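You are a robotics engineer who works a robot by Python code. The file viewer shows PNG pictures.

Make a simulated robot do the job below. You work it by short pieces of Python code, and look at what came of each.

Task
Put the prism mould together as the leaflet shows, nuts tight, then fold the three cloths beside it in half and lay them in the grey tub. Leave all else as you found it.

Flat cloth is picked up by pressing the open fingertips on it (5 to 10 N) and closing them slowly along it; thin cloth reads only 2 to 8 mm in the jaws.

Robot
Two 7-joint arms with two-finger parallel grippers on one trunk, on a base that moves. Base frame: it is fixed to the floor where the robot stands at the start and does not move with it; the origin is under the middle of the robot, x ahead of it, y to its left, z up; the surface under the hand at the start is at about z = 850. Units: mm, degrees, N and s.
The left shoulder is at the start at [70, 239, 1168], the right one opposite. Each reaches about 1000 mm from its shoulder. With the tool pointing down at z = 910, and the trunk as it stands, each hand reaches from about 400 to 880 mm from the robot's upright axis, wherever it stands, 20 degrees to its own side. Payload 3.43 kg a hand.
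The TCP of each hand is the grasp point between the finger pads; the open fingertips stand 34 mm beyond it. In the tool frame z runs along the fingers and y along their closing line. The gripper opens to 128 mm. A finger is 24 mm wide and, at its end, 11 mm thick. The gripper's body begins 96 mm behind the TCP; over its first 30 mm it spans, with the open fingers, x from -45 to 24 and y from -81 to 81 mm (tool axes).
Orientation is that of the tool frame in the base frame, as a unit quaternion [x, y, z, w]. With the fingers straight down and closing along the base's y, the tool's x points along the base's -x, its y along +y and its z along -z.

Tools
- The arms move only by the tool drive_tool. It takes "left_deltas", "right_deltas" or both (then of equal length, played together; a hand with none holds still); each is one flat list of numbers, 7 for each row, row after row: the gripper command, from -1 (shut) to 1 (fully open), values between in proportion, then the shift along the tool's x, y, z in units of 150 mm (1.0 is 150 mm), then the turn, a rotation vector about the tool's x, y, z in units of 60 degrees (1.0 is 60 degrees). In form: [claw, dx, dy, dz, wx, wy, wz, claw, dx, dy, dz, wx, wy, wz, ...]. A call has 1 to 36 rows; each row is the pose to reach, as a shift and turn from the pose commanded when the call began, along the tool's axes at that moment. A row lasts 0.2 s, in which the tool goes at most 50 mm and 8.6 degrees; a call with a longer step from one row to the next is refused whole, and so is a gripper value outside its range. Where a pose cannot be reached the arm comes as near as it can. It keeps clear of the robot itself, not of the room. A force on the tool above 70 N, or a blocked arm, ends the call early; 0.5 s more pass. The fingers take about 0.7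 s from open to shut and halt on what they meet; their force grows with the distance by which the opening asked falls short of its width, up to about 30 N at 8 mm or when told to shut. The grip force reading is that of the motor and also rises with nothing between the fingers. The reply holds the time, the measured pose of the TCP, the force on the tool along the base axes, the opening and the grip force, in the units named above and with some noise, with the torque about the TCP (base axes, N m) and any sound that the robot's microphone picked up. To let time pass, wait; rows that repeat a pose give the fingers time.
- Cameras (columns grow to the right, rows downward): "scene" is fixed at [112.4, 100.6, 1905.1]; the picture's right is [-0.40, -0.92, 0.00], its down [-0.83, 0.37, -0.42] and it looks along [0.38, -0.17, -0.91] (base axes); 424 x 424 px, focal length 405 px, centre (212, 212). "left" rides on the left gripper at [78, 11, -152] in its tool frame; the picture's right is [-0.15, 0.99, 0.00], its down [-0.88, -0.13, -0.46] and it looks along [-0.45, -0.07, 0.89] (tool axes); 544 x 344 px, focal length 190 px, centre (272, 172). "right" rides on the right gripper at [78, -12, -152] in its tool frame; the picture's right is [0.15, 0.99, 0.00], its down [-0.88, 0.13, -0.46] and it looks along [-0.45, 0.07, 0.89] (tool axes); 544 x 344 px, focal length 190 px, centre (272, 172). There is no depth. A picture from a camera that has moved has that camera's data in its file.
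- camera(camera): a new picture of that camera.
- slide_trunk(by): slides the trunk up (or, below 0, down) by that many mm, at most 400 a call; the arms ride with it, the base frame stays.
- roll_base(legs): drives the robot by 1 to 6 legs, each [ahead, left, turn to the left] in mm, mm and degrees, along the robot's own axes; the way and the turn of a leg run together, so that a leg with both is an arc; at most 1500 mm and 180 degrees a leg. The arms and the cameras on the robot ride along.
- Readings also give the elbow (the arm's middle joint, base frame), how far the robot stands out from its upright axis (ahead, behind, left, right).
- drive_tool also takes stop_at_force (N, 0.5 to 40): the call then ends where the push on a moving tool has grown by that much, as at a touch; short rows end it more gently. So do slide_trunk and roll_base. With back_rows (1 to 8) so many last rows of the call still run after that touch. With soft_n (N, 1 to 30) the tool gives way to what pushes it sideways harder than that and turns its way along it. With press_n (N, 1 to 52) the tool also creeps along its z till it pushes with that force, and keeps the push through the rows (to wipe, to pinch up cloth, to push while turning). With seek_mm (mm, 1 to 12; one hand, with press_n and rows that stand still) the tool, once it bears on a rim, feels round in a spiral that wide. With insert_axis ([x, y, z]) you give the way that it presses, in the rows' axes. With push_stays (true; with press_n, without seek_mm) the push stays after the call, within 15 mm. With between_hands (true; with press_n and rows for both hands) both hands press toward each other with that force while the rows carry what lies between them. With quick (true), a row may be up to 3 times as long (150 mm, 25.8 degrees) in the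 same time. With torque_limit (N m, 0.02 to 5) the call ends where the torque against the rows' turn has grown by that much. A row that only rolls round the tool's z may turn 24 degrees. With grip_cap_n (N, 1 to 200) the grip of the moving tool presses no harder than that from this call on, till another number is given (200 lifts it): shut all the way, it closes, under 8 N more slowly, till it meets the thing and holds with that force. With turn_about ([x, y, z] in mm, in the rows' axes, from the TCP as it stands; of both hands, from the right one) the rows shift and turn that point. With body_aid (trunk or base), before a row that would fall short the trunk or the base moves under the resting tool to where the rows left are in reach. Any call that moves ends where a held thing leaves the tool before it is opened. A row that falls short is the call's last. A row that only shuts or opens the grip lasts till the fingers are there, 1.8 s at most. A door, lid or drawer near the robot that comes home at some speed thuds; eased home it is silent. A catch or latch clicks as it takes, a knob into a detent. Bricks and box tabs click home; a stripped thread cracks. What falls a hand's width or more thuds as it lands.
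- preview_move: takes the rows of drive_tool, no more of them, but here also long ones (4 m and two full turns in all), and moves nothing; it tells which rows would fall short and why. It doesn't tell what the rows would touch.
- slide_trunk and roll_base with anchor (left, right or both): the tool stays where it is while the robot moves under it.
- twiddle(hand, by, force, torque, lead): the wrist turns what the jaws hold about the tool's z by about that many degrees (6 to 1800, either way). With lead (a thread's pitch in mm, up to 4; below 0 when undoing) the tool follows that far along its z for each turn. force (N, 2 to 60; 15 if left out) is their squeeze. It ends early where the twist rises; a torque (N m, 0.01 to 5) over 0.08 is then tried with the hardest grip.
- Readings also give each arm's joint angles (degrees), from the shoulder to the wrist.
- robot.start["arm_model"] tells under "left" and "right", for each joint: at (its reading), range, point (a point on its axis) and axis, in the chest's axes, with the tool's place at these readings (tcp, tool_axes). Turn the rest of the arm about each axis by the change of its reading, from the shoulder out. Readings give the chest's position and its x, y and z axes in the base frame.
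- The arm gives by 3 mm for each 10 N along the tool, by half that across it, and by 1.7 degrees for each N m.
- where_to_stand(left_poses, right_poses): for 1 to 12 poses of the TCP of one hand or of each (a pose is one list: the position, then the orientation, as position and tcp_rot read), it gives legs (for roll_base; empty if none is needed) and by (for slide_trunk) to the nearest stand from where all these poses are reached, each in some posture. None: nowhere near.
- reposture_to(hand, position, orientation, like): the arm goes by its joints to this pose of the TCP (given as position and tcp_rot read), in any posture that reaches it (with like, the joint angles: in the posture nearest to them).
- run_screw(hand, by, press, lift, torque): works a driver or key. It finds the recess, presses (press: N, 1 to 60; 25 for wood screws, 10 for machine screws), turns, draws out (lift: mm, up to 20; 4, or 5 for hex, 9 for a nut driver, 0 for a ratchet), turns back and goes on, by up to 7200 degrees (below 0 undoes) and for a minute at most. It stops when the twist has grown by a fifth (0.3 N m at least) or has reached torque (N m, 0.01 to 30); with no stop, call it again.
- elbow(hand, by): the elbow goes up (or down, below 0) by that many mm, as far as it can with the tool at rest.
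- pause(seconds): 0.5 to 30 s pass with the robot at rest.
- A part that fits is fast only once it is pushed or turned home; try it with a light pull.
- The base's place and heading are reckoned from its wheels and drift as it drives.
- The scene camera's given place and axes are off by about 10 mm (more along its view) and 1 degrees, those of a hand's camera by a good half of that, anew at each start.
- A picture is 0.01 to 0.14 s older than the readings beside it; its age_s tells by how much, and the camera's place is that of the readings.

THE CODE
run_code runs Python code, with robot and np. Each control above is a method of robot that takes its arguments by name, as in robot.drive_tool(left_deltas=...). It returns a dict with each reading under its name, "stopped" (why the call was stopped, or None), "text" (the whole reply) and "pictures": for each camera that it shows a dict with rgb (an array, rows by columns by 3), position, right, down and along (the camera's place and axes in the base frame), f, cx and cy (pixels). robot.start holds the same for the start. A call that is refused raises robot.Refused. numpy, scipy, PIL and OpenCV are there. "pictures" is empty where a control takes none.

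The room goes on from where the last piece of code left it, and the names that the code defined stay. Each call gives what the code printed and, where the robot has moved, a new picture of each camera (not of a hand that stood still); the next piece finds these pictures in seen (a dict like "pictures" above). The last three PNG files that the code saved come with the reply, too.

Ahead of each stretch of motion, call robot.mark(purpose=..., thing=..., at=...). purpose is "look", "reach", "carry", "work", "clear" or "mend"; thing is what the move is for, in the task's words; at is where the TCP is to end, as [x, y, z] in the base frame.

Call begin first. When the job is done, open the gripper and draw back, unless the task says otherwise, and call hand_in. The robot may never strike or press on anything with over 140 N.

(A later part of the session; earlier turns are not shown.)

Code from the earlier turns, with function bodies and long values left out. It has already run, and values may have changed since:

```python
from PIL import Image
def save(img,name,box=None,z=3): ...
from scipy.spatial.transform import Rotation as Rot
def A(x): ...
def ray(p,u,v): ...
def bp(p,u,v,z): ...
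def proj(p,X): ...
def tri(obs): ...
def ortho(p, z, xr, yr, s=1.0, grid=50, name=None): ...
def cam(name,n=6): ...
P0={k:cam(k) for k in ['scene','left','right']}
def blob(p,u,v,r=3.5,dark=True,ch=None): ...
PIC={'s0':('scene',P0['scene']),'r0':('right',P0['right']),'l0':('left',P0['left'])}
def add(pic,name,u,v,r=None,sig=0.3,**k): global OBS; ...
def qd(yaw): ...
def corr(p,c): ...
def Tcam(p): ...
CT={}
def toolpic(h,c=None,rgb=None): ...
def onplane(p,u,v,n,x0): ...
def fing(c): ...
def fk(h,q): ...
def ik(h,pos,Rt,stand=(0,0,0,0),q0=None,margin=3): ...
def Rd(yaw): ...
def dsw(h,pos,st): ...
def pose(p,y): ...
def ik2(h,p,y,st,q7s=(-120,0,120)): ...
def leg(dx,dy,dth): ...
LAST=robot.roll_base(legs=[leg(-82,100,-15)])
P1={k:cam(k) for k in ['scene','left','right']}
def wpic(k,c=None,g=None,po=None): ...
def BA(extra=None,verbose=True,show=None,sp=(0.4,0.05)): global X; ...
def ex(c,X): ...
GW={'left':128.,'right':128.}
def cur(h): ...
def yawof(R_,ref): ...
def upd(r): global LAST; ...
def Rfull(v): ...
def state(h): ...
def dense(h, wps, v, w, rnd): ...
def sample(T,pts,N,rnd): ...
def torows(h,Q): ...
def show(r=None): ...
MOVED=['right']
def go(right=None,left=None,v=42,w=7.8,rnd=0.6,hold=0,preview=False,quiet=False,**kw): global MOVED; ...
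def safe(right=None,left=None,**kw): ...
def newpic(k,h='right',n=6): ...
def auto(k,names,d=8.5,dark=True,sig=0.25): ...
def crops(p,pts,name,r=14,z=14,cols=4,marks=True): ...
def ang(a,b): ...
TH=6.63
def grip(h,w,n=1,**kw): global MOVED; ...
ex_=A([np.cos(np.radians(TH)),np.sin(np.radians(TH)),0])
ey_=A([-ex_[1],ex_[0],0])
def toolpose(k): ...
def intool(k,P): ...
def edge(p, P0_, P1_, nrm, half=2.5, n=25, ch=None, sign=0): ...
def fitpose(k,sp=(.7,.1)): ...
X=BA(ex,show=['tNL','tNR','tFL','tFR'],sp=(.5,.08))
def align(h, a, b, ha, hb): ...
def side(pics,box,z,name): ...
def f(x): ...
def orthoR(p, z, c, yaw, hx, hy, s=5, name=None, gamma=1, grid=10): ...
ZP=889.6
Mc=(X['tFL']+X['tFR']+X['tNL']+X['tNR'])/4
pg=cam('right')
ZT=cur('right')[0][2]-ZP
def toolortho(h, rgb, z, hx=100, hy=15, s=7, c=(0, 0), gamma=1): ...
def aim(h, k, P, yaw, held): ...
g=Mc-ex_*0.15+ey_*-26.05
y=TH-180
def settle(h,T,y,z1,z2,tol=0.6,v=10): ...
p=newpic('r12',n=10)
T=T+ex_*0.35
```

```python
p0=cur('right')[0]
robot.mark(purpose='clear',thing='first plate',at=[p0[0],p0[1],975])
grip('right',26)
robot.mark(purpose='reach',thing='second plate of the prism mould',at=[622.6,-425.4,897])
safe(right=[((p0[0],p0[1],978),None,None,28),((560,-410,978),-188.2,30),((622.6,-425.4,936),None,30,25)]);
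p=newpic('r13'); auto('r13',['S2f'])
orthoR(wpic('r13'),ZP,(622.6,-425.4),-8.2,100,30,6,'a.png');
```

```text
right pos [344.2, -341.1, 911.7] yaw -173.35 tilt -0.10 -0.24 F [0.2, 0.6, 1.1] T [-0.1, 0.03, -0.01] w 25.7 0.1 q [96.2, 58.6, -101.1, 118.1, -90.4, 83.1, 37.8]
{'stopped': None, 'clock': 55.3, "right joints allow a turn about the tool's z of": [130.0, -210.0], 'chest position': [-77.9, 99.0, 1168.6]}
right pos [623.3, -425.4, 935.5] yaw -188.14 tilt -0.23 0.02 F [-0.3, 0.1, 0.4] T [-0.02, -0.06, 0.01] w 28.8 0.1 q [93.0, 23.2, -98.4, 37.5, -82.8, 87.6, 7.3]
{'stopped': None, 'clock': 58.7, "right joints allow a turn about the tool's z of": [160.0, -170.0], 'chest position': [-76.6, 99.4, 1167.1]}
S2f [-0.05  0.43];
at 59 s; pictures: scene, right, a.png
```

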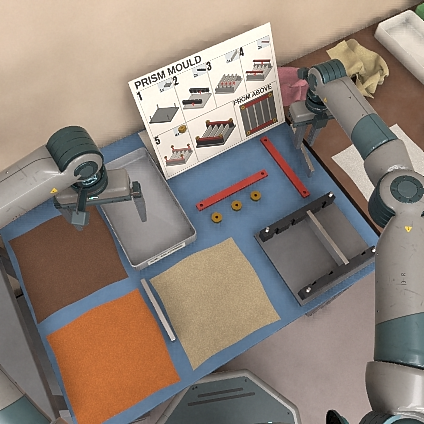

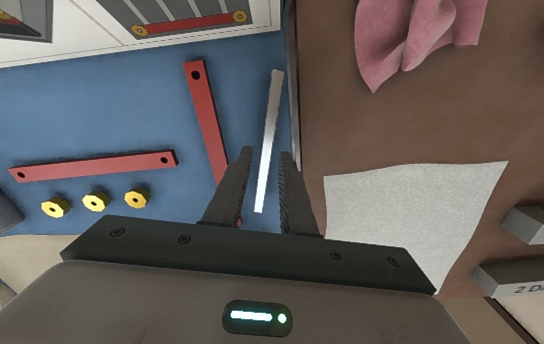

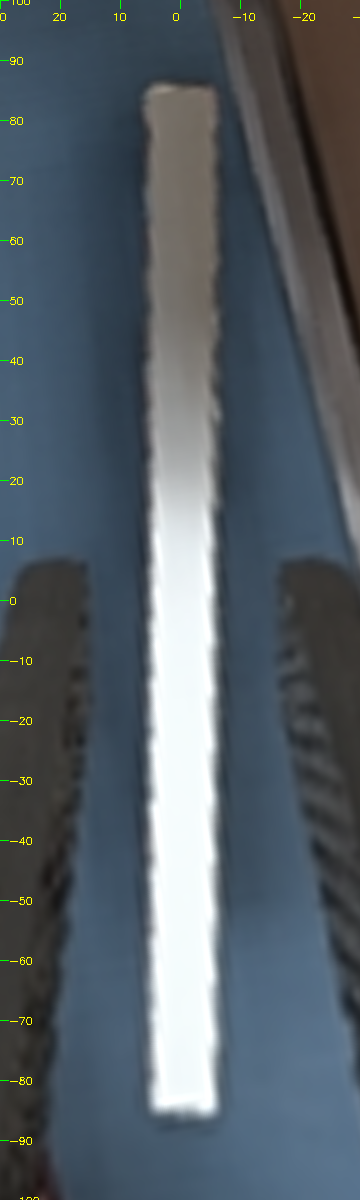

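```python
safe(right=[((622.7,-425.7,897),-188.2,None,18)],rnd=.4);
grip('right',0); pg=cam('right'); ZT=cur('right')[0][2]-ZP
g=Mc+ey_*-78.2; robot.mark(purpose='carry',thing='second plate into its grooves',at=[g[0],g[1],911])
p0=cur('right')[0]; t=g+ex_*0.3
safe(right=[((p0[0],p0[1],935),None,None,20),((p0[0]-40,p0[1]+6,992),-185),((t[0]+30,t[1]+3,992),TH-180),((t[0],t[1],984),None,None,25),((t[0],t[1],957),None,None,18)]);
p=newpic('r14',n=10)
Image.fromarray(np.vstack([orthoR(p,904,Mc+ex_*91,TH,20,125,6.4,None,.6),orthoR(p,904,Mc-ex_*91,TH,20,125,6.4,None,.6)])).save('b.png')
Image.fromarray(np.hstack([toolortho('right',q,ZT,hx=15,hy=15,s=20,c=(80,0)) for q in(pg['rgb'],p['rgb'])])).save('c.png'); print(ZT)
```

```text
right pos [621.9, -426.4, 897.5] yaw -188.14 tilt -0.11 0.01 F [-0.7, -0.3, 0.8] T [0.04, -0.11, 0.02] w 28.8 0.1 q [90.1, 23.4, -98.5, 37.7, -83.4, 84.7, 7.3]
{'stopped': None, 'clock': 60.0, "right joints allow a turn about the tool's z of": [160.0, -170.0], 'chest position': [-76.7, 99.4, 1167.1]}
right pos [622.0, -425.9, 897.3] yaw -188.26 tilt -0.22 0.13 F [-0.2, -0.4, 1.0] T [0.16, -0.03, 0.18] w 11.7 30.0 q [90.1, 23.3, -98.5, 37.5, -83.4, 84.8, 7.5]
{'stopped': None, 'clock': 60.5, "right joints allow a turn about the tool's z of": [160.0, -170.0], 'chest position': [-76.7, 99.6, 1167.1]}
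right pos [348.9, -393.7, 956.6] yaw -173.35 tilt 0.34 0.13 F [-0.5, -0.1, -5.7] T [0.02, -0.08, -0.01] w 11.9 29.9 q [99.9, 62.3, -98.6, 112.2, -85.6, 88.2, 28.2]
{'stopped': None, 'clock': 64.4, "right joints allow a turn about the tool's z of": [140.0, -200.0], 'chest position': [-77.6, 98.4, 1167.5]}
7.699999999999932
at 64 s; pictures: scene, right, b.png, c.png
```

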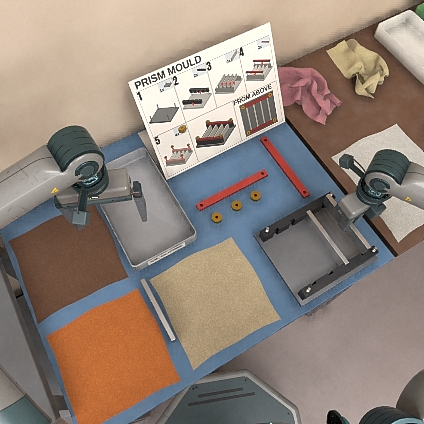

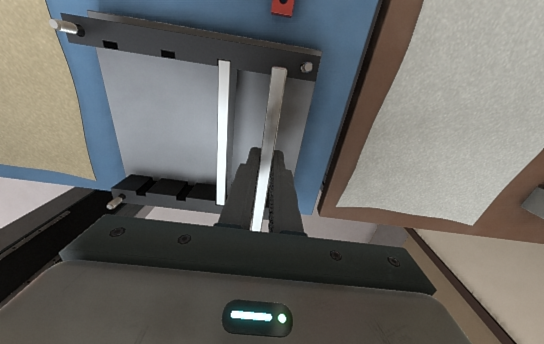

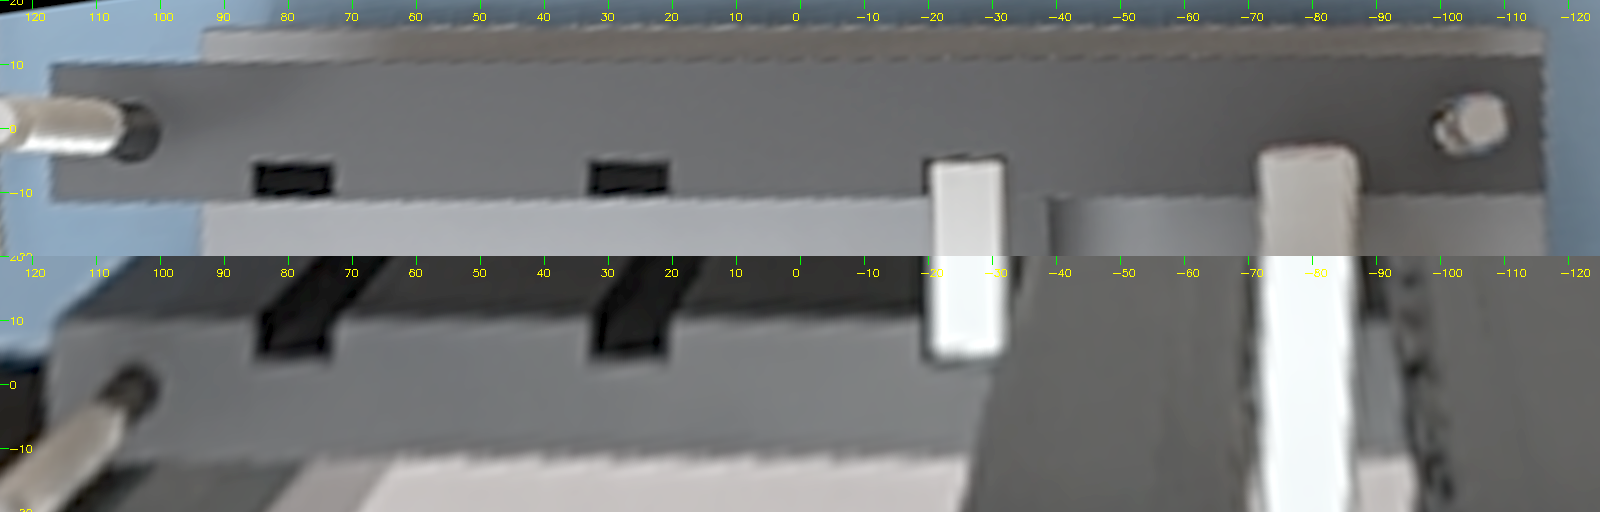

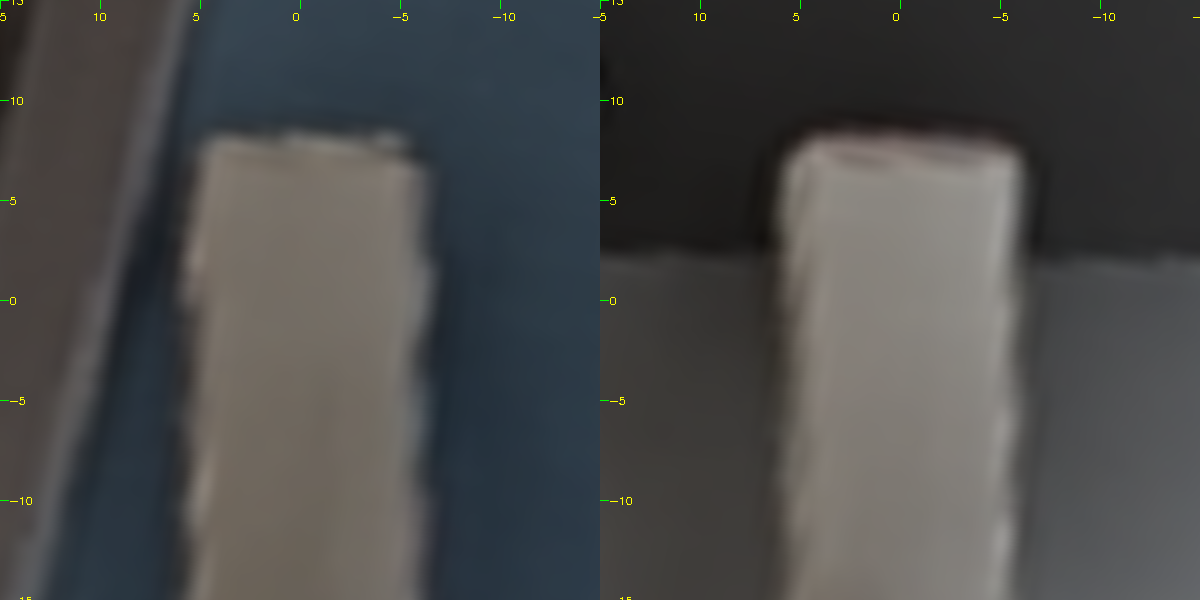

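```python
print(toolpose('r14')[0],cur('right')[0],toolpic('right')['position'],Mc)
t,Rt=toolpose('r14')
def mf(P): d=A(P)-Mc; return np.round([d@ex_,d@ey_,P[2]],2)
print('end top',mf(t+Rt@A([88.4,-.1,ZT])),'end bottom',mf(t+Rt@A([88.4,-.1,ZT+40])),'projected',mf(bp(wpic('r14'),*proj(toolpic('right'),(88.4,-.1,ZT)),904)))
uv=proj(toolpic('right'),(88.4,-.1,ZT)); print(uv, proj(toolpic('right'),(86.2,-.15,6.3)))
side([PIC['r12'][1]['rgb'],PIC['r14'][1]['rgb']],(255,50,305,100),14,'a.png')
```

```text
[ 347.3849836  -394.04245353  956.53795008] [ 348.9 -393.7  956.6] [  82.92603836   -5.06934048 -156.82416422] [ 339.89626931 -315.96000392  927.70019621]
end top [ 86.82 -78.43 948.75] end bottom [ 86.78 -78.09 908.76] projected [ 88.26 -79.41 904.  ]
[280.00254326  66.86658406] [279.51797979  70.08171894]
at 64 s; pictures: a.png
```

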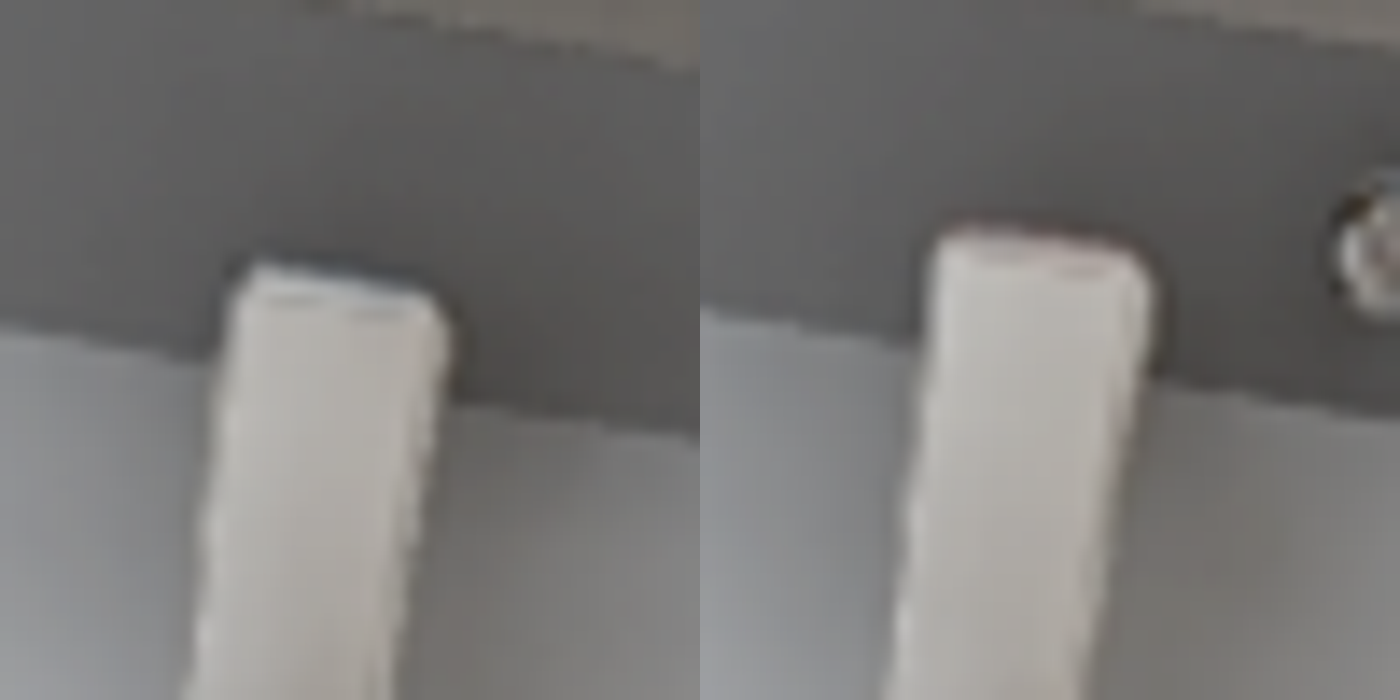

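```python
import time
for h in ['left','right']:
    M1,o1=Tcam(P1[h]); print(h,CT[h][0].T@CT[h][1])
def refresh(h):
    prev=None
    for i in range(8):
        q=robot.camera(camera=h)['pictures'][h]; M,o=Tcam(q)
        if prev is not None and np.linalg.norm(o-prev)<0.15: break
        prev=o; time.sleep(.15)
    Rt=M@CT[h][0].T; LAST[h+'_position']=[round(float(x),2) for x in o-Rt@CT[h][1]]; LAST[h+'_tcp_rot']=Rot.from_matrix(Rt).as_quat().tolist()
def upd(r):
    global LAST
    LAST=dict(r)
    for h in('left','right'): refresh(h)
def show(r=None):
    r=LAST
    for h in MOVED:
        s=state(h); print(h,'pos',r[h+'_position'],'yaw %.2f tilt %.2f %.2f'%tuple(s[3:6]),'F',r[h+'_force'],'T',r[h+'_ft_torque'],'w',r[h+'_grip_width'],r[h+'_grip_force'],'q',r[h+'_joint angles'])
    print({k:v for k,v in r.items() if not k.startswith(('left_','right_','stopped in','left joints','right joints')) and k not in('text','pictures','trunk travel left (down, up)','robot x, y, heading','stands out','chest axes')})
refresh('right'); refresh('left'); show()
T=aim('right','r14',Mc+ex_*0.2+ey_*-77.9,TH-180,(2.7,-0.1,47.7)); print(T)
go(right=[((T[0],T[1],953.5),y,None,1.5)],rnd=0)
s=state('right'); print(s[:2]-T[:2])
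if np.linalg.norm(s[:2]-T[:2])<0.8:
    go(right=[((T[0],T[1],952),y,None,1.5),((T[0],T[1],946),None,None,2.5),((T[0],T[1],908),None,None,5)],rnd=0,stop_at_force=9);
```

```text
left [   1.34519628   -0.20060625 -170.53014456]
right [ 9.23053178e-02 -1.04535434e+00 -1.71731327e+02]
right pos [347.38, -394.04, 956.54] yaw -173.48 tilt 0.47 0.11 F [-0.5, -0.1, -5.7] T [0.02, -0.08, -0.01] w 11.9 29.9 q [99.9, 62.3, -98.6, 112.2, -85.6, 88.2, 28.2]
{'stopped': None, 'clock': 64.4, 'chest position': [-77.6, 98.4, 1167.5]}
[ 346.41367114 -393.72456453  975.40224613]
right pos [347.05, -393.99, 953.3] yaw -173.47 tilt -0.08 -0.07 F [0.0, -0.2, -6.6] T [0.04, 0.01, 0.01] w 11.9 30.5 q [99.7, 62.3, -98.7, 112.7, -86.4, 88.1, 28.7]
{'stopped': None, 'clock': 65.5, 'chest position': [-77.5, 98.5, 1167.5]}
[ 0.63632886 -0.26543547]
right pos [346.28, -393.54, 913.17] yaw -173.45 tilt -0.05 0.00 F [0.9, -1.5, -3.8] T [-0.04, 0.17, 0.01] w 11.9 30.2 q [96.8, 62.2, -101.1, 112.8, -89.4, 84.1, 29.0]
{'stopped': "stopped in row 11 (right hand): the force on the tool changed by as much as was asked; the commanded pose now lies on the row's line, as far along as the tool got", 'clock': 68.5, 'chest position': [-77.6, 98.4, 1165.4]}
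at 69 s; pictures: scene, right
```

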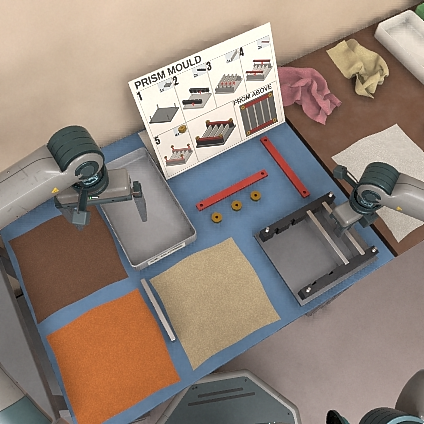

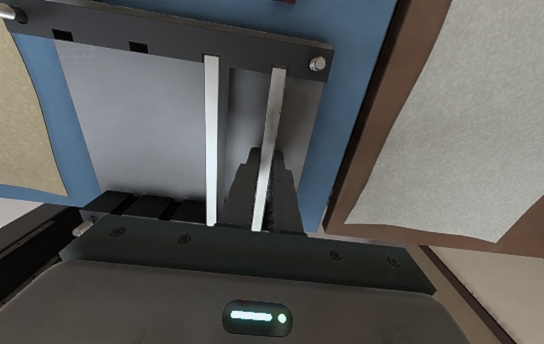

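```python
Image.fromarray(np.hstack([orthoR(wpic(k),ZP,(350,130),6.5,100,22,6) for k in['r0','r1','l0','l1','s1']])).save('a.png')
Image.fromarray(np.hstack([orthoR(wpic(k),ZP,(768,340),96.5,100,22,6) for k in['r0','r1','l0','l1','s0','s1']])).save('b.png')
```

```text
at 69 s; pictures: a.png, b.png
```

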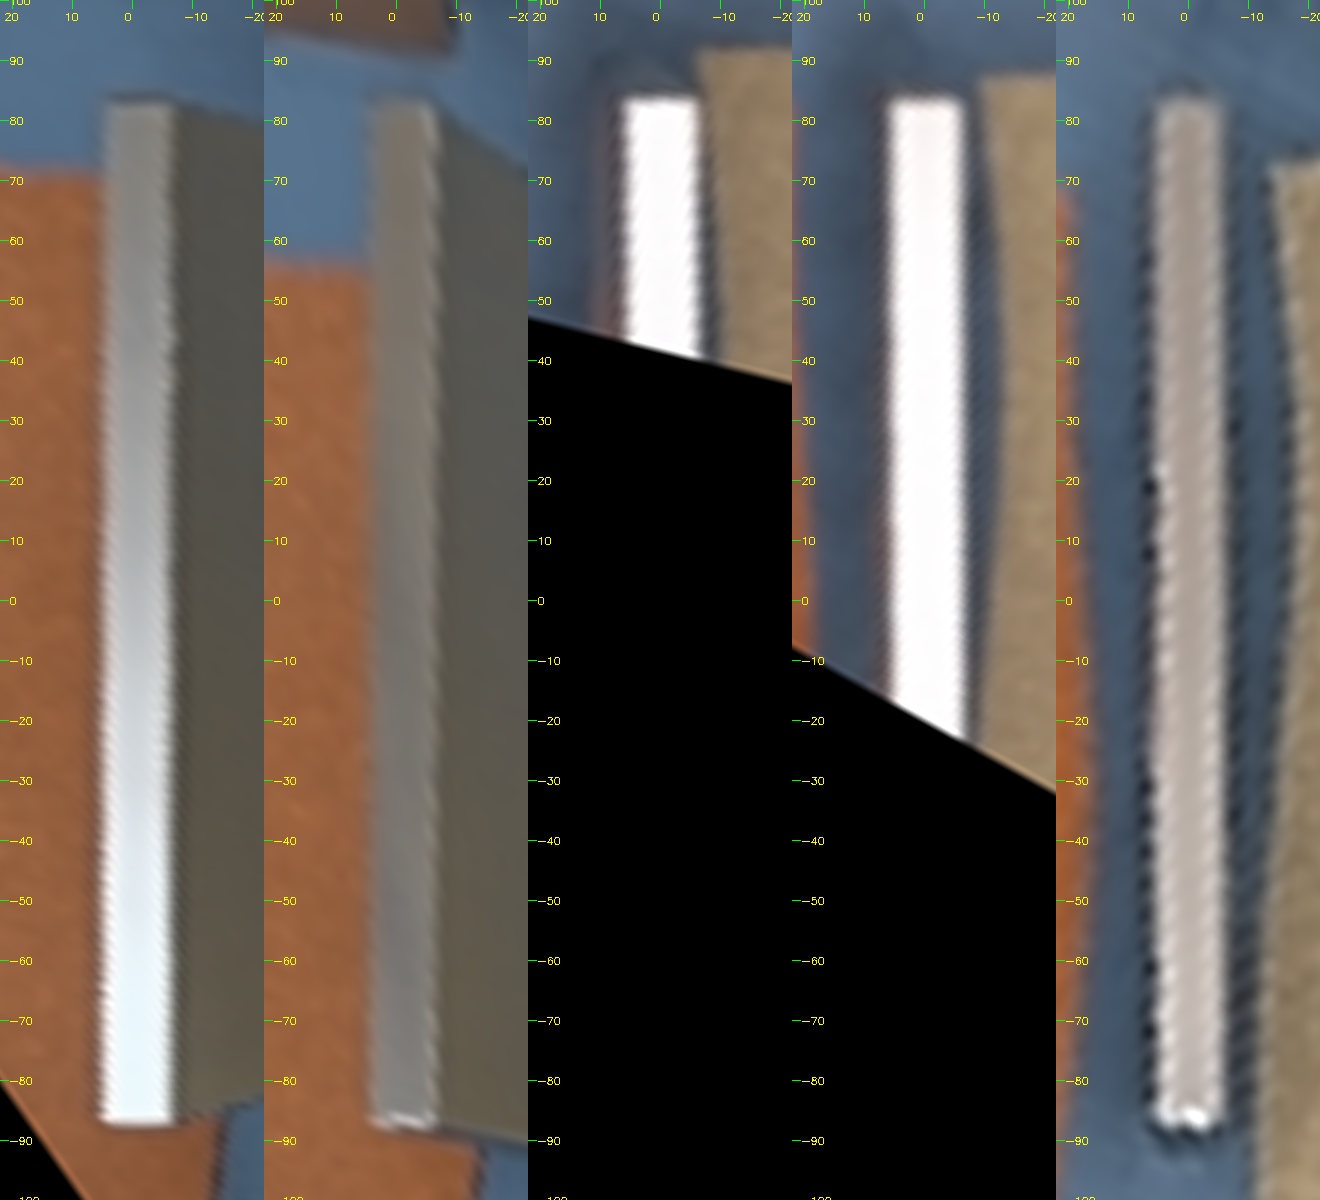

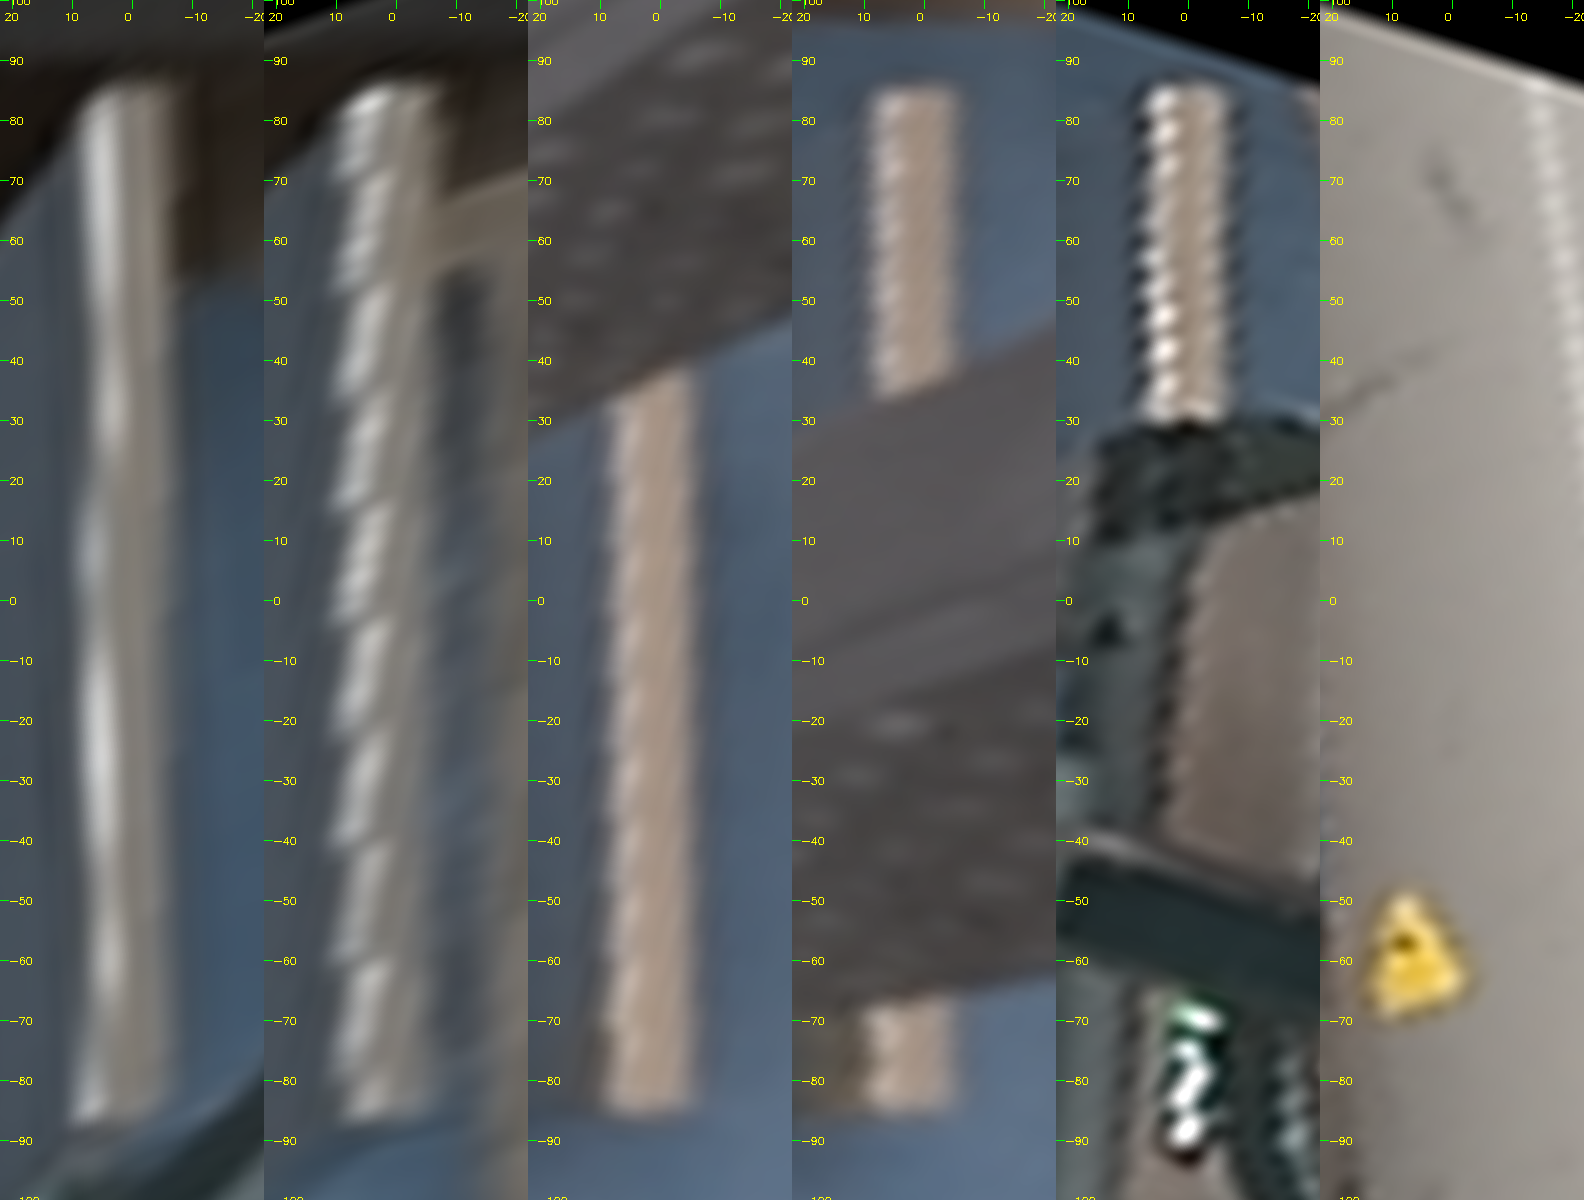

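```python
def wf(P): P=A(P); return np.round([P@ex_,P@ey_,P[2]],1)
print('plate',wf((767.5,340,889)))
for k,u,v in [('l0',700/3,708/3),('l0',1100/3,628/3),('r0',400+200/5,140+672/5),('r0',400+370/5,140+672/5),('s0',300/3,447/3),('s0',410/3,399/3),('s0',900/3,178/3)]: print(k,'edge',wf(bp(wpic(k),u,v,849.6)))
for z in(0,80,100): print(z,wf(bp(wpic('l0'),1183/3,340/3,z)),wf(bp(wpic('s0'),95/5,200+480/5,z)),wf(bp(wpic('r0'),400+520/5,140+530/5,z)))
print('counter',[wf(bp(wpic('l0'),u/3,v/3,z)) for u,v in[(1400,605)] for z in(880,900,920)],[wf(bp(wpic('r0'),400+490/5,140+752/5,z)) for z in(880,900,920)])
tp=toolpic('right')
for u,v in [(62,258),(104,215),(414,247),(437,290),(20,300),(470,320)]: print(u,v,np.round(onplane(tp,u,v,A([1,0,0]),A([24,0,0])),0))
save(P0['left']['rgb'],'a.png',(340,60,544,260),6)
save(P1['left']['rgb'],'b.png',(340,20,544,260),5)
```

```text
plate [801.6 249.1 889. ]
l0 edge [893.2 -52.2 849.6]
l0 edge [889.9 320.9 849.6]
r0 edge [890.2 263.4 849.6]
r0 edge [886.4 367.4 849.6]
s0 edge [888.2  21.4 849.6]
s0 edge [ 885.6 -100.8  849.6]
s0 edge [ 882.  -718.4  849.6]
0 [927.4 861.7   0. ] [948.6 632.2   0. ] [1668.4 1868.6    0. ]
80 [901.4 816.6  80. ] [913.7 608.7  80. ] [1583.2 1729.1   80. ]
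100 [894.9 805.3 100. ] [905.  602.8 100. ] [1561.9 1694.2  100. ]
counter [array([897.7, 540.8, 880. ]), array([877.5, 520. , 900. ]), array([857.2, 499.3, 920. ])] [array([914.5, 426.1, 880. ]), array([882.6, 385.9, 900. ]), array([850.7, 345.7, 920. ])]
62 258 [  24.  -61. -117.]
104 215 [ 24. -64. -98.]
414 247 [ 24.  68. -96.]
437 290 [  24.   63. -116.]
20 300 [  24.  -60. -129.]
470 320 [  24.   67. -125.]
at 69 s; pictures: a.png, b.png
```

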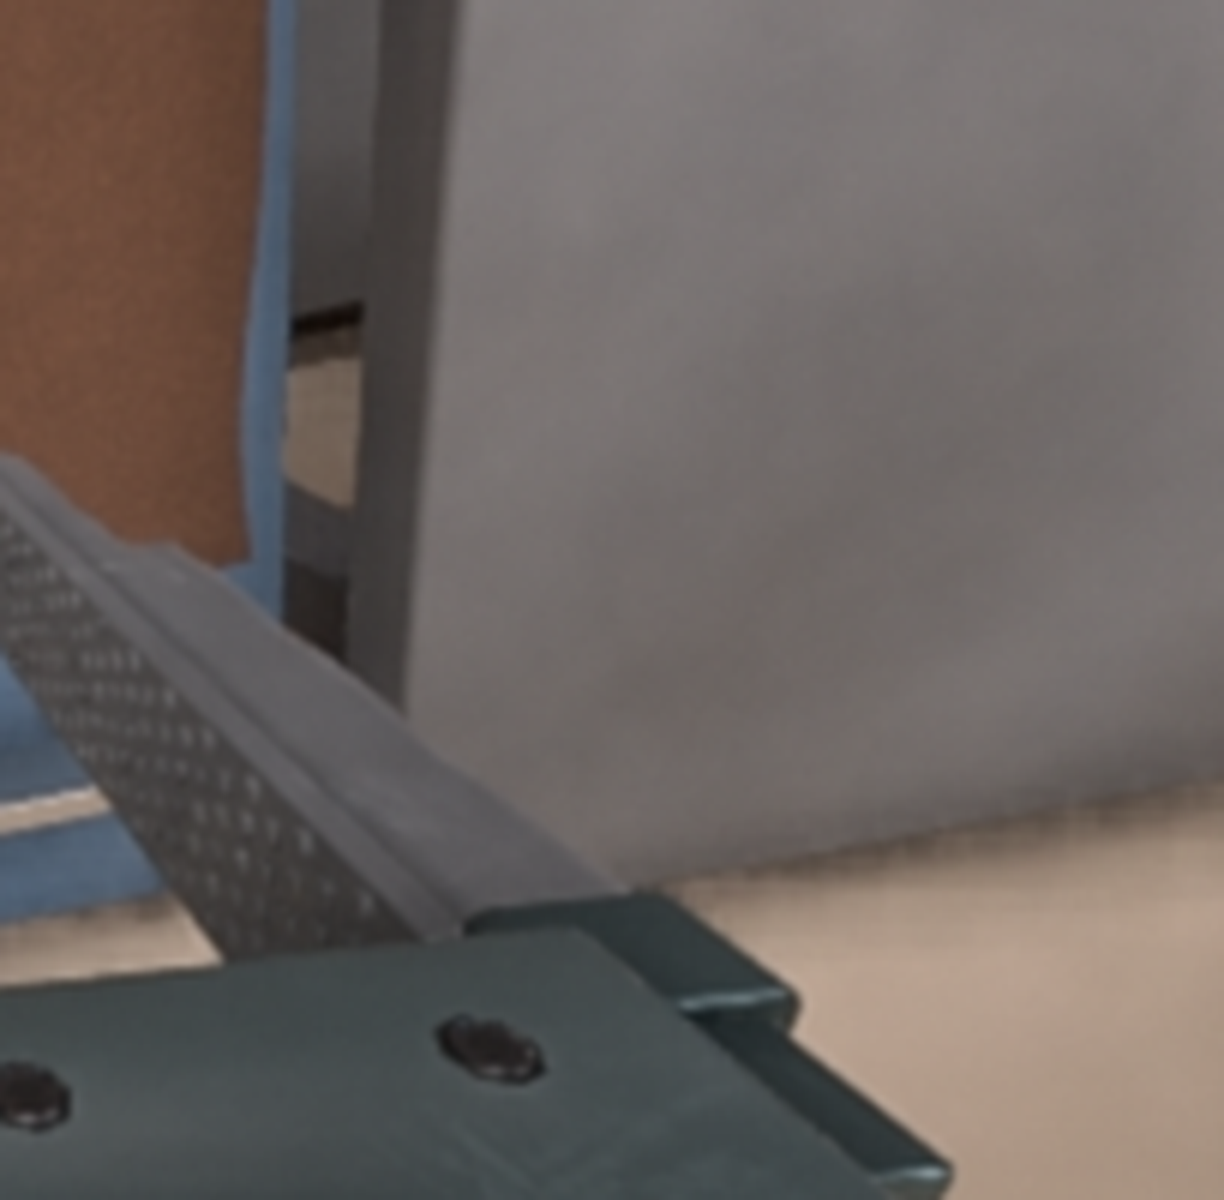

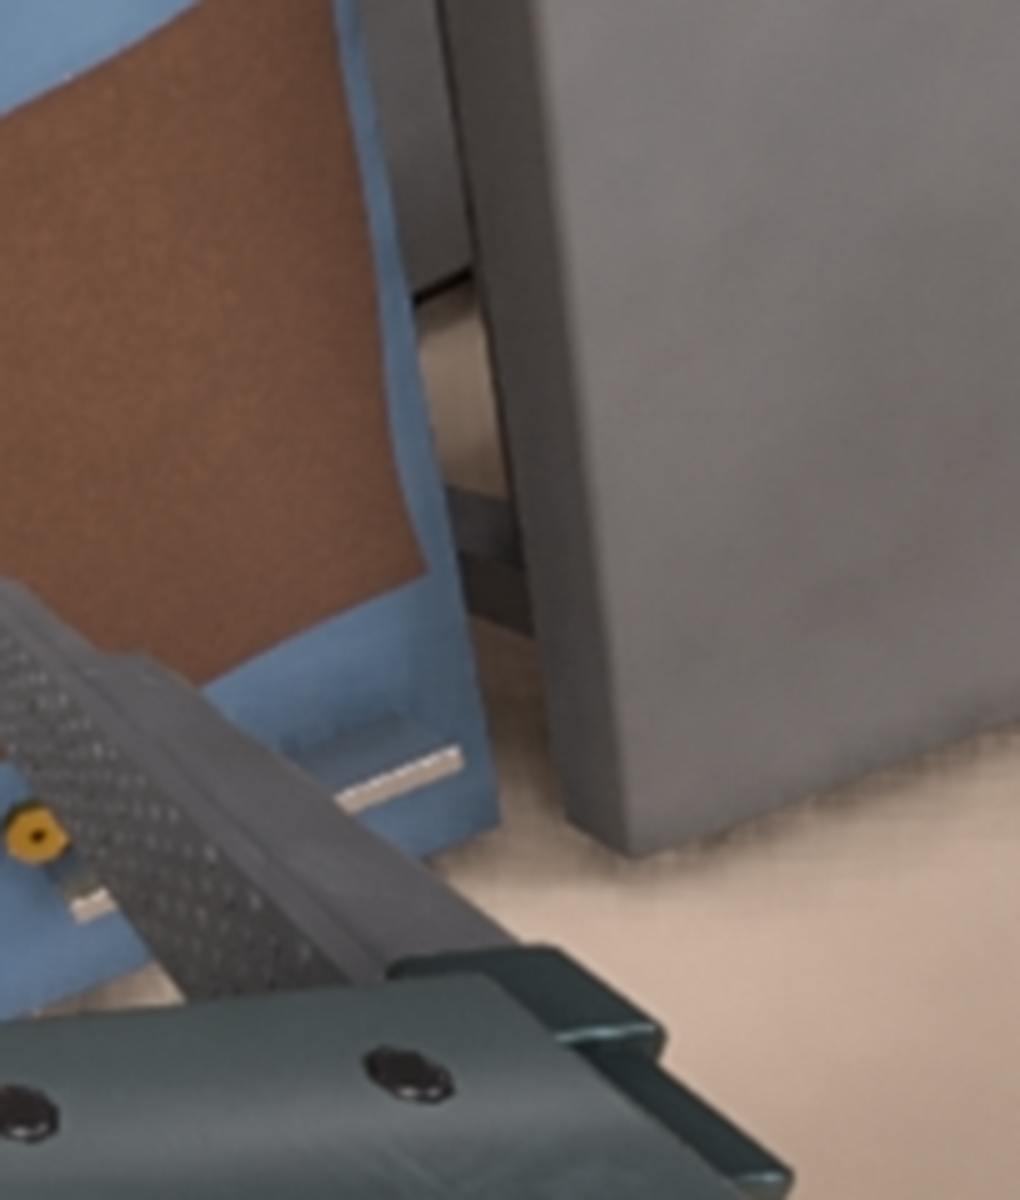

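```python
p0=cur('right')[0]
robot.mark(purpose='clear',thing='second plate',at=[p0[0],p0[1],975])
grip('right',26)
robot.mark(purpose='reach',thing='third and fourth plates of the prism mould',at=[348,129.2,897])
safe(right=[((p0[0],p0[1],972),None,None,28),((347,80,972),-173.5,30),((348,129.2,936),None,30,25)],
     left=[((700,290,1010),96.5,40),((767.5,340,975),None,30,30),((767.5,340,938),None,30,18)]);
p=newpic('r15'); q=newpic('l2','left'); auto('l2',['N4'],7)
Image.fromarray(np.hstack([orthoR(wpic('r15'),ZP,(348,129.2),6.5,100,30,6),orthoR(wpic('l2'),ZP,(767.5,340),96.5,100,30,6)])).save('a.png')
```

```text
right pos [345.28, -394.14, 913.11] yaw -173.44 tilt -0.00 0.04 F [0.0, 0.4, 1.1] T [-0.06, 0.02, 0.0] w 25.7 0.0 q [96.7, 62.3, -101.1, 112.7, -89.4, 84.0, 28.8]
{'stopped': None, 'clock': 70.1, 'chest position': [-78.0, 98.9, 1165.7]}
right pos [347.09, 129.8, 935.02] yaw -173.47 tilt 0.08 -0.15 F [-0.4, 0.0, 0.2] T [0.02, -0.09, 0.0] w 28.8 0.1 q [98.4, -2.7, -96.4, 109.2, -84.7, 80.9, 89.8]
left pos [768.99, 342.45, 939.06] yaw 96.61 tilt -0.07 -0.01 F [-0.5, 0.9, 0.2] T [-0.15, -0.07, -0.01] w 31.3 0.1 q [97.5, 39.2, -105.6, 52.6, -78.9, 84.8, -56.5]
{'stopped': None, 'clock': 75.4, 'chest position': [-76.6, 101.6, 1164.9]}
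N4 [-2.82  2.26];
at 75 s; pictures: scene, right, left, a.png
```

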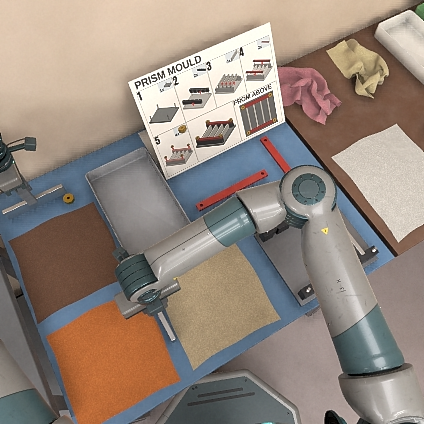

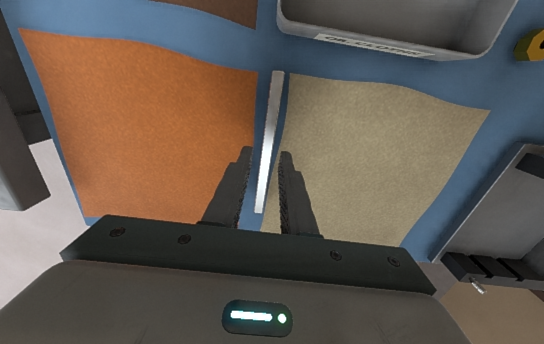

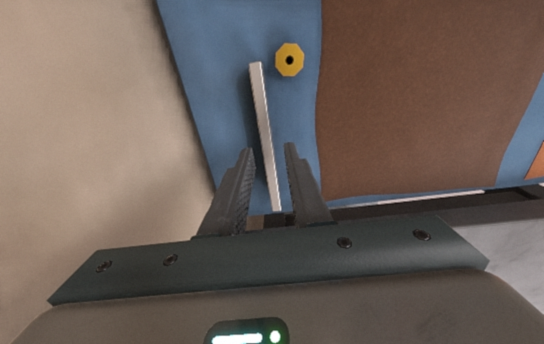

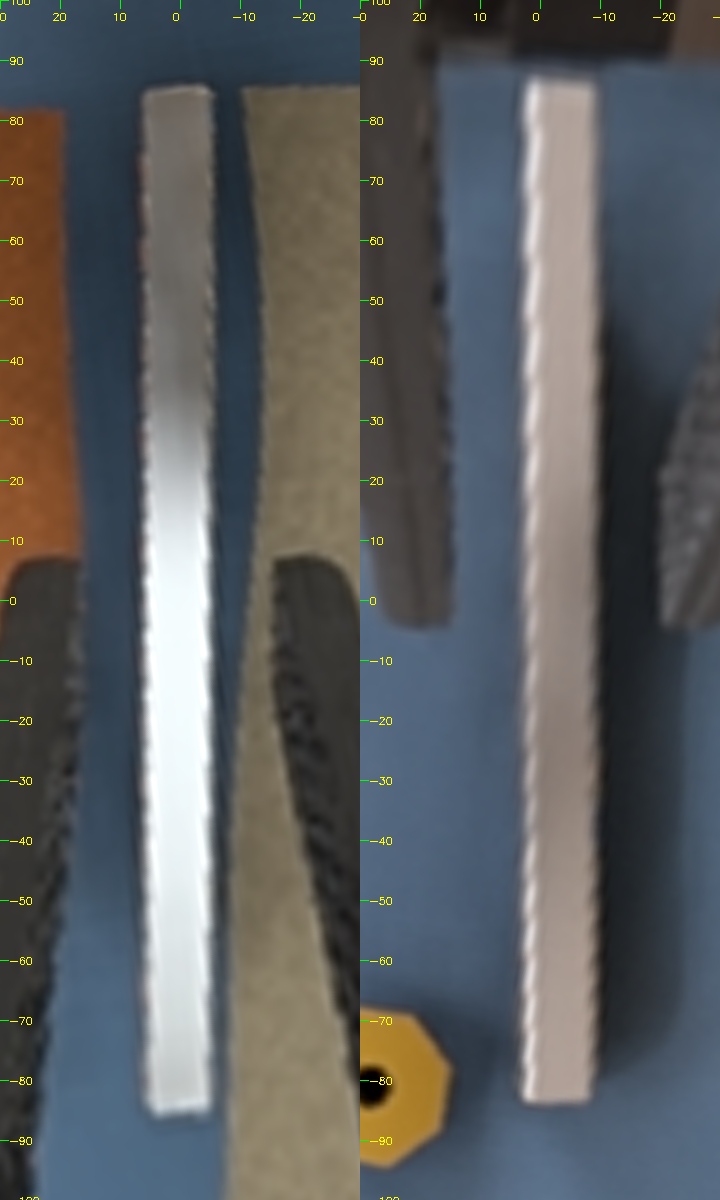

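```python
Pw=A([767.5,340,ZP])+1.7*A([np.cos(np.radians(96.5)),np.sin(np.radians(96.5)),0])-3.3*A([-np.sin(np.radians(96.5)),np.cos(np.radians(96.5)),0]); print(Pw)
print('in tool',intool('l2',Pw))
tp=toolpic('left'); print('tips',bp(tp,253,147.5,34),bp(tp,284.5,143,34))
save(q['rgb'],'a.png',(215,30,335,240),6); save(p['rgb'],'b.png',(290,20,430,70),8)
Tl=Pw+(cur('left')[0]-toolpose('l2')[0])
safe(right=[((347.9,129.6,897),-173.5,None,18)],left=[((Tl[0],Tl[1],897),96.5,None,18)],rnd=.4);
```

```text
[770.58634166 342.06264276 889.6       ]
in tool [ 0.50344775 -1.53249151 49.46102812]
tips [ 11.77037767 -14.95538405  34.        ] [12.13889412 17.08463605 34.        ]
right pos [347.9, 129.29, 897.47] yaw -173.47 tilt 0.07 -0.12 F [-0.2, 0.1, 0.4] T [0.0, -0.02, 0.0] w 28.8 0.1 q [95.3, -3.1, -99.6, 108.9, -88.5, 79.0, 90.2]
left pos [770.45, 341.01, 897.64] yaw 96.61 tilt -0.08 0.04 F [-0.5, 0.3, 1.0] T [-0.07, -0.09, 0.0] w 31.3 0.0 q [93.9, 38.8, -105.5, 51.7, -79.5, 81.6, -56.8]
{'stopped': None, 'clock': 76.7, 'chest position': [-76.4, 101.6, 1165.0]}
at 77 s; pictures: scene, right, left, a.png, b.png
```

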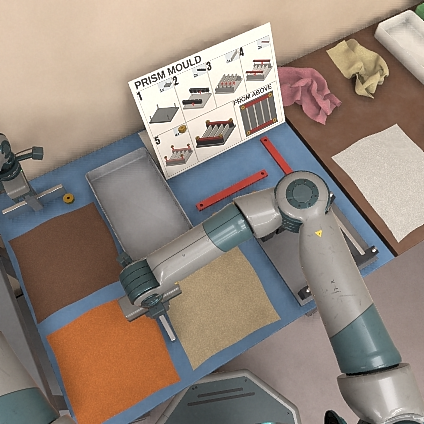

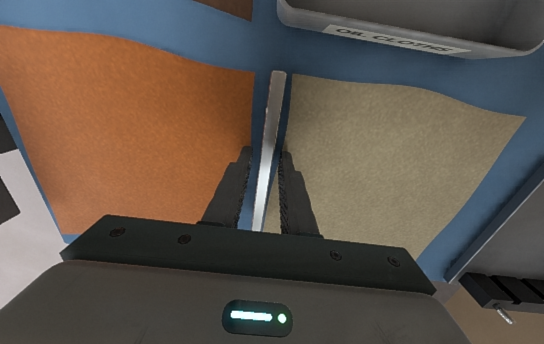

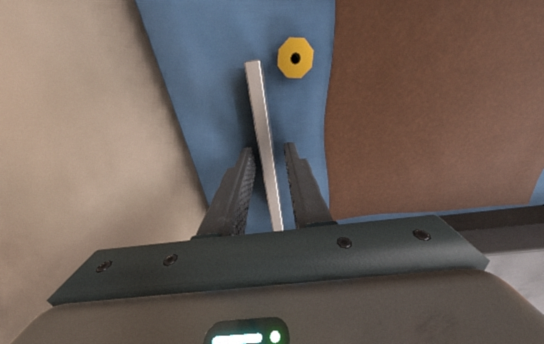

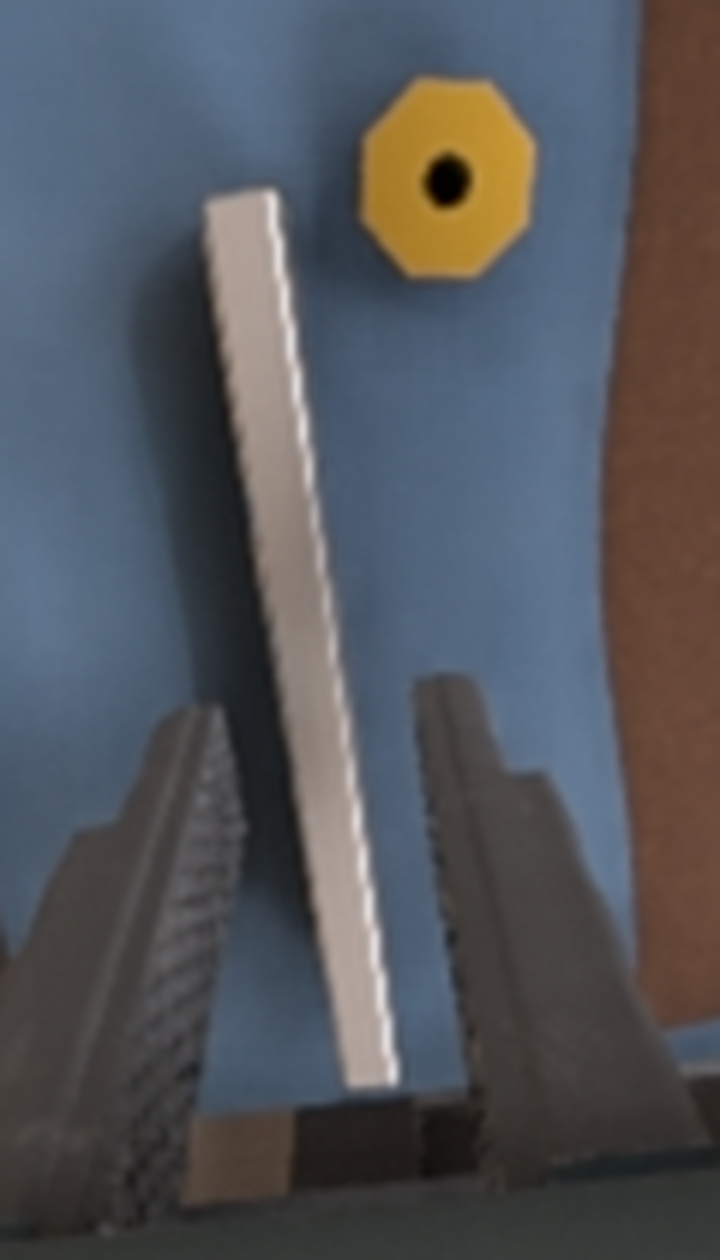

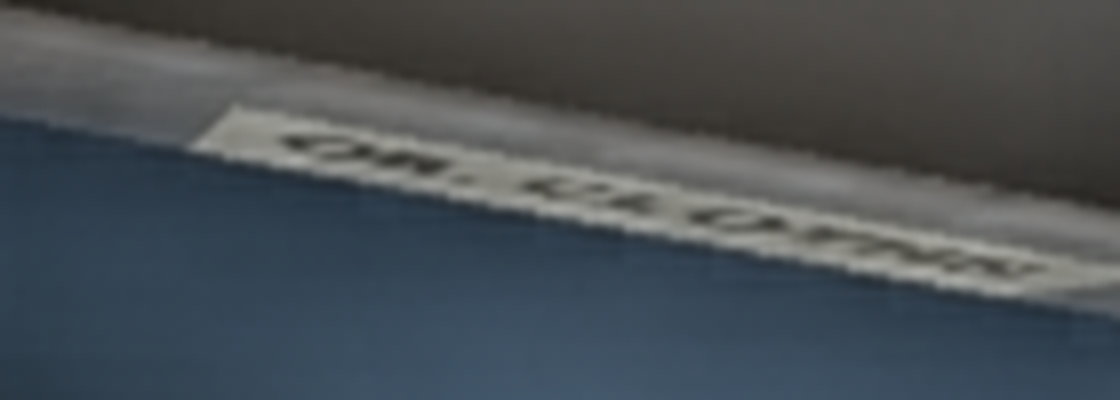

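```python
newpic('l3','left'); auto('l3',['N4'],7)
r=robot.drive_tool(left_deltas=[-1,0,0,0,0,0,0],right_deltas=[-1,0,0,0,0,0,0]); upd(r); GW.update(left=0,right=0); MOVED=['right','left']; show()
pg=cam('right'); ZT=cur('right')[0][2]-ZP; pgl=cam('left'); ZTL=cur('left')[0][2]-ZP
Image.fromarray(np.hstack([toolortho('right',pg['rgb'],ZT,hx=15,hy=15,s=20,c=(80,0)),toolortho('left',pgl['rgb'],ZTL,hx=15,hy=15,s=20,c=(80,0))])).save('c.png'); print(ZT,ZTL)
g=Mc+ey_*26.3; robot.mark(purpose='carry',thing='third plate into its grooves',at=[g[0],g[1],912])
p0=cur('right')[0]; pl=cur('left')[0]; t=g
safe(right=[((p0[0],p0[1],935),None,None,20),((p0[0],p0[1]-40,992),TH-180),((t[0],t[1]+25,992),TH-180),((t[0],t[1],982),None,None,25),((t[0],t[1],957),None,None,18)],
     left=[((pl[0],pl[1],935),None,None,20),((pl[0]-50,pl[1]-15,992),90),((520,170,995),TH)]);
p=newpic('r16',n=10)
Image.fromarray(np.vstack([orthoR(p,904,Mc+ex_*91,TH,20,125,6.4,None,.6),orthoR(p,904,Mc-ex_*91,TH,20,125,6.4,None,.6)])).save('b.png')
```

```text
N4 [-3.66  2.39]; 
right pos [347.85, 129.29, 897.41] yaw -173.47 tilt 0.03 -0.10 F [0.4, -0.5, 0.3] T [0.03, -0.02, -0.01] w 11.7 29.9 q [95.3, -3.1, -99.6, 108.9, -88.5, 79.1, 90.2]
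left pos [770.82, 341.22, 897.29] yaw 96.51 tilt -0.11 0.10 F [-0.3, 0.3, 1.9] T [0.05, -0.08, -0.06] w 11.7 30.0 q [93.8, 38.7, -105.4, 51.4, -79.5, 81.6, -57.2]
{'stopped': None, 'clock': 77.2, 'chest position': [-76.6, 101.6, 1165.0]}
7.809999999999945 7.689999999999941
right pos [338.11, -289.53, 958.3] yaw -173.39 tilt -0.13 0.15 F [0.0, 0.2, -5.5] T [-0.04, -0.03, 0.0] w 11.9 30.2 q [99.4, 54.1, -96.7, 122.3, -85.1, 88.0, 46.3]
left pos [517.91, 168.82, 993.84] yaw 6.47 tilt 0.06 0.08 F [0.1, 0.3, -5.6] T [-0.04, 0.03, -0.02] w 11.9 30.4 q [105.3, 43.8, -100.2, 111.1, -79.8, 86.5, -92.7]
{'stopped': None, 'clock': 81.9, 'chest position': [-76.9, 99.0, 1165.0]}
at 82 s; pictures: scene, right, left, c.png, b.png
```

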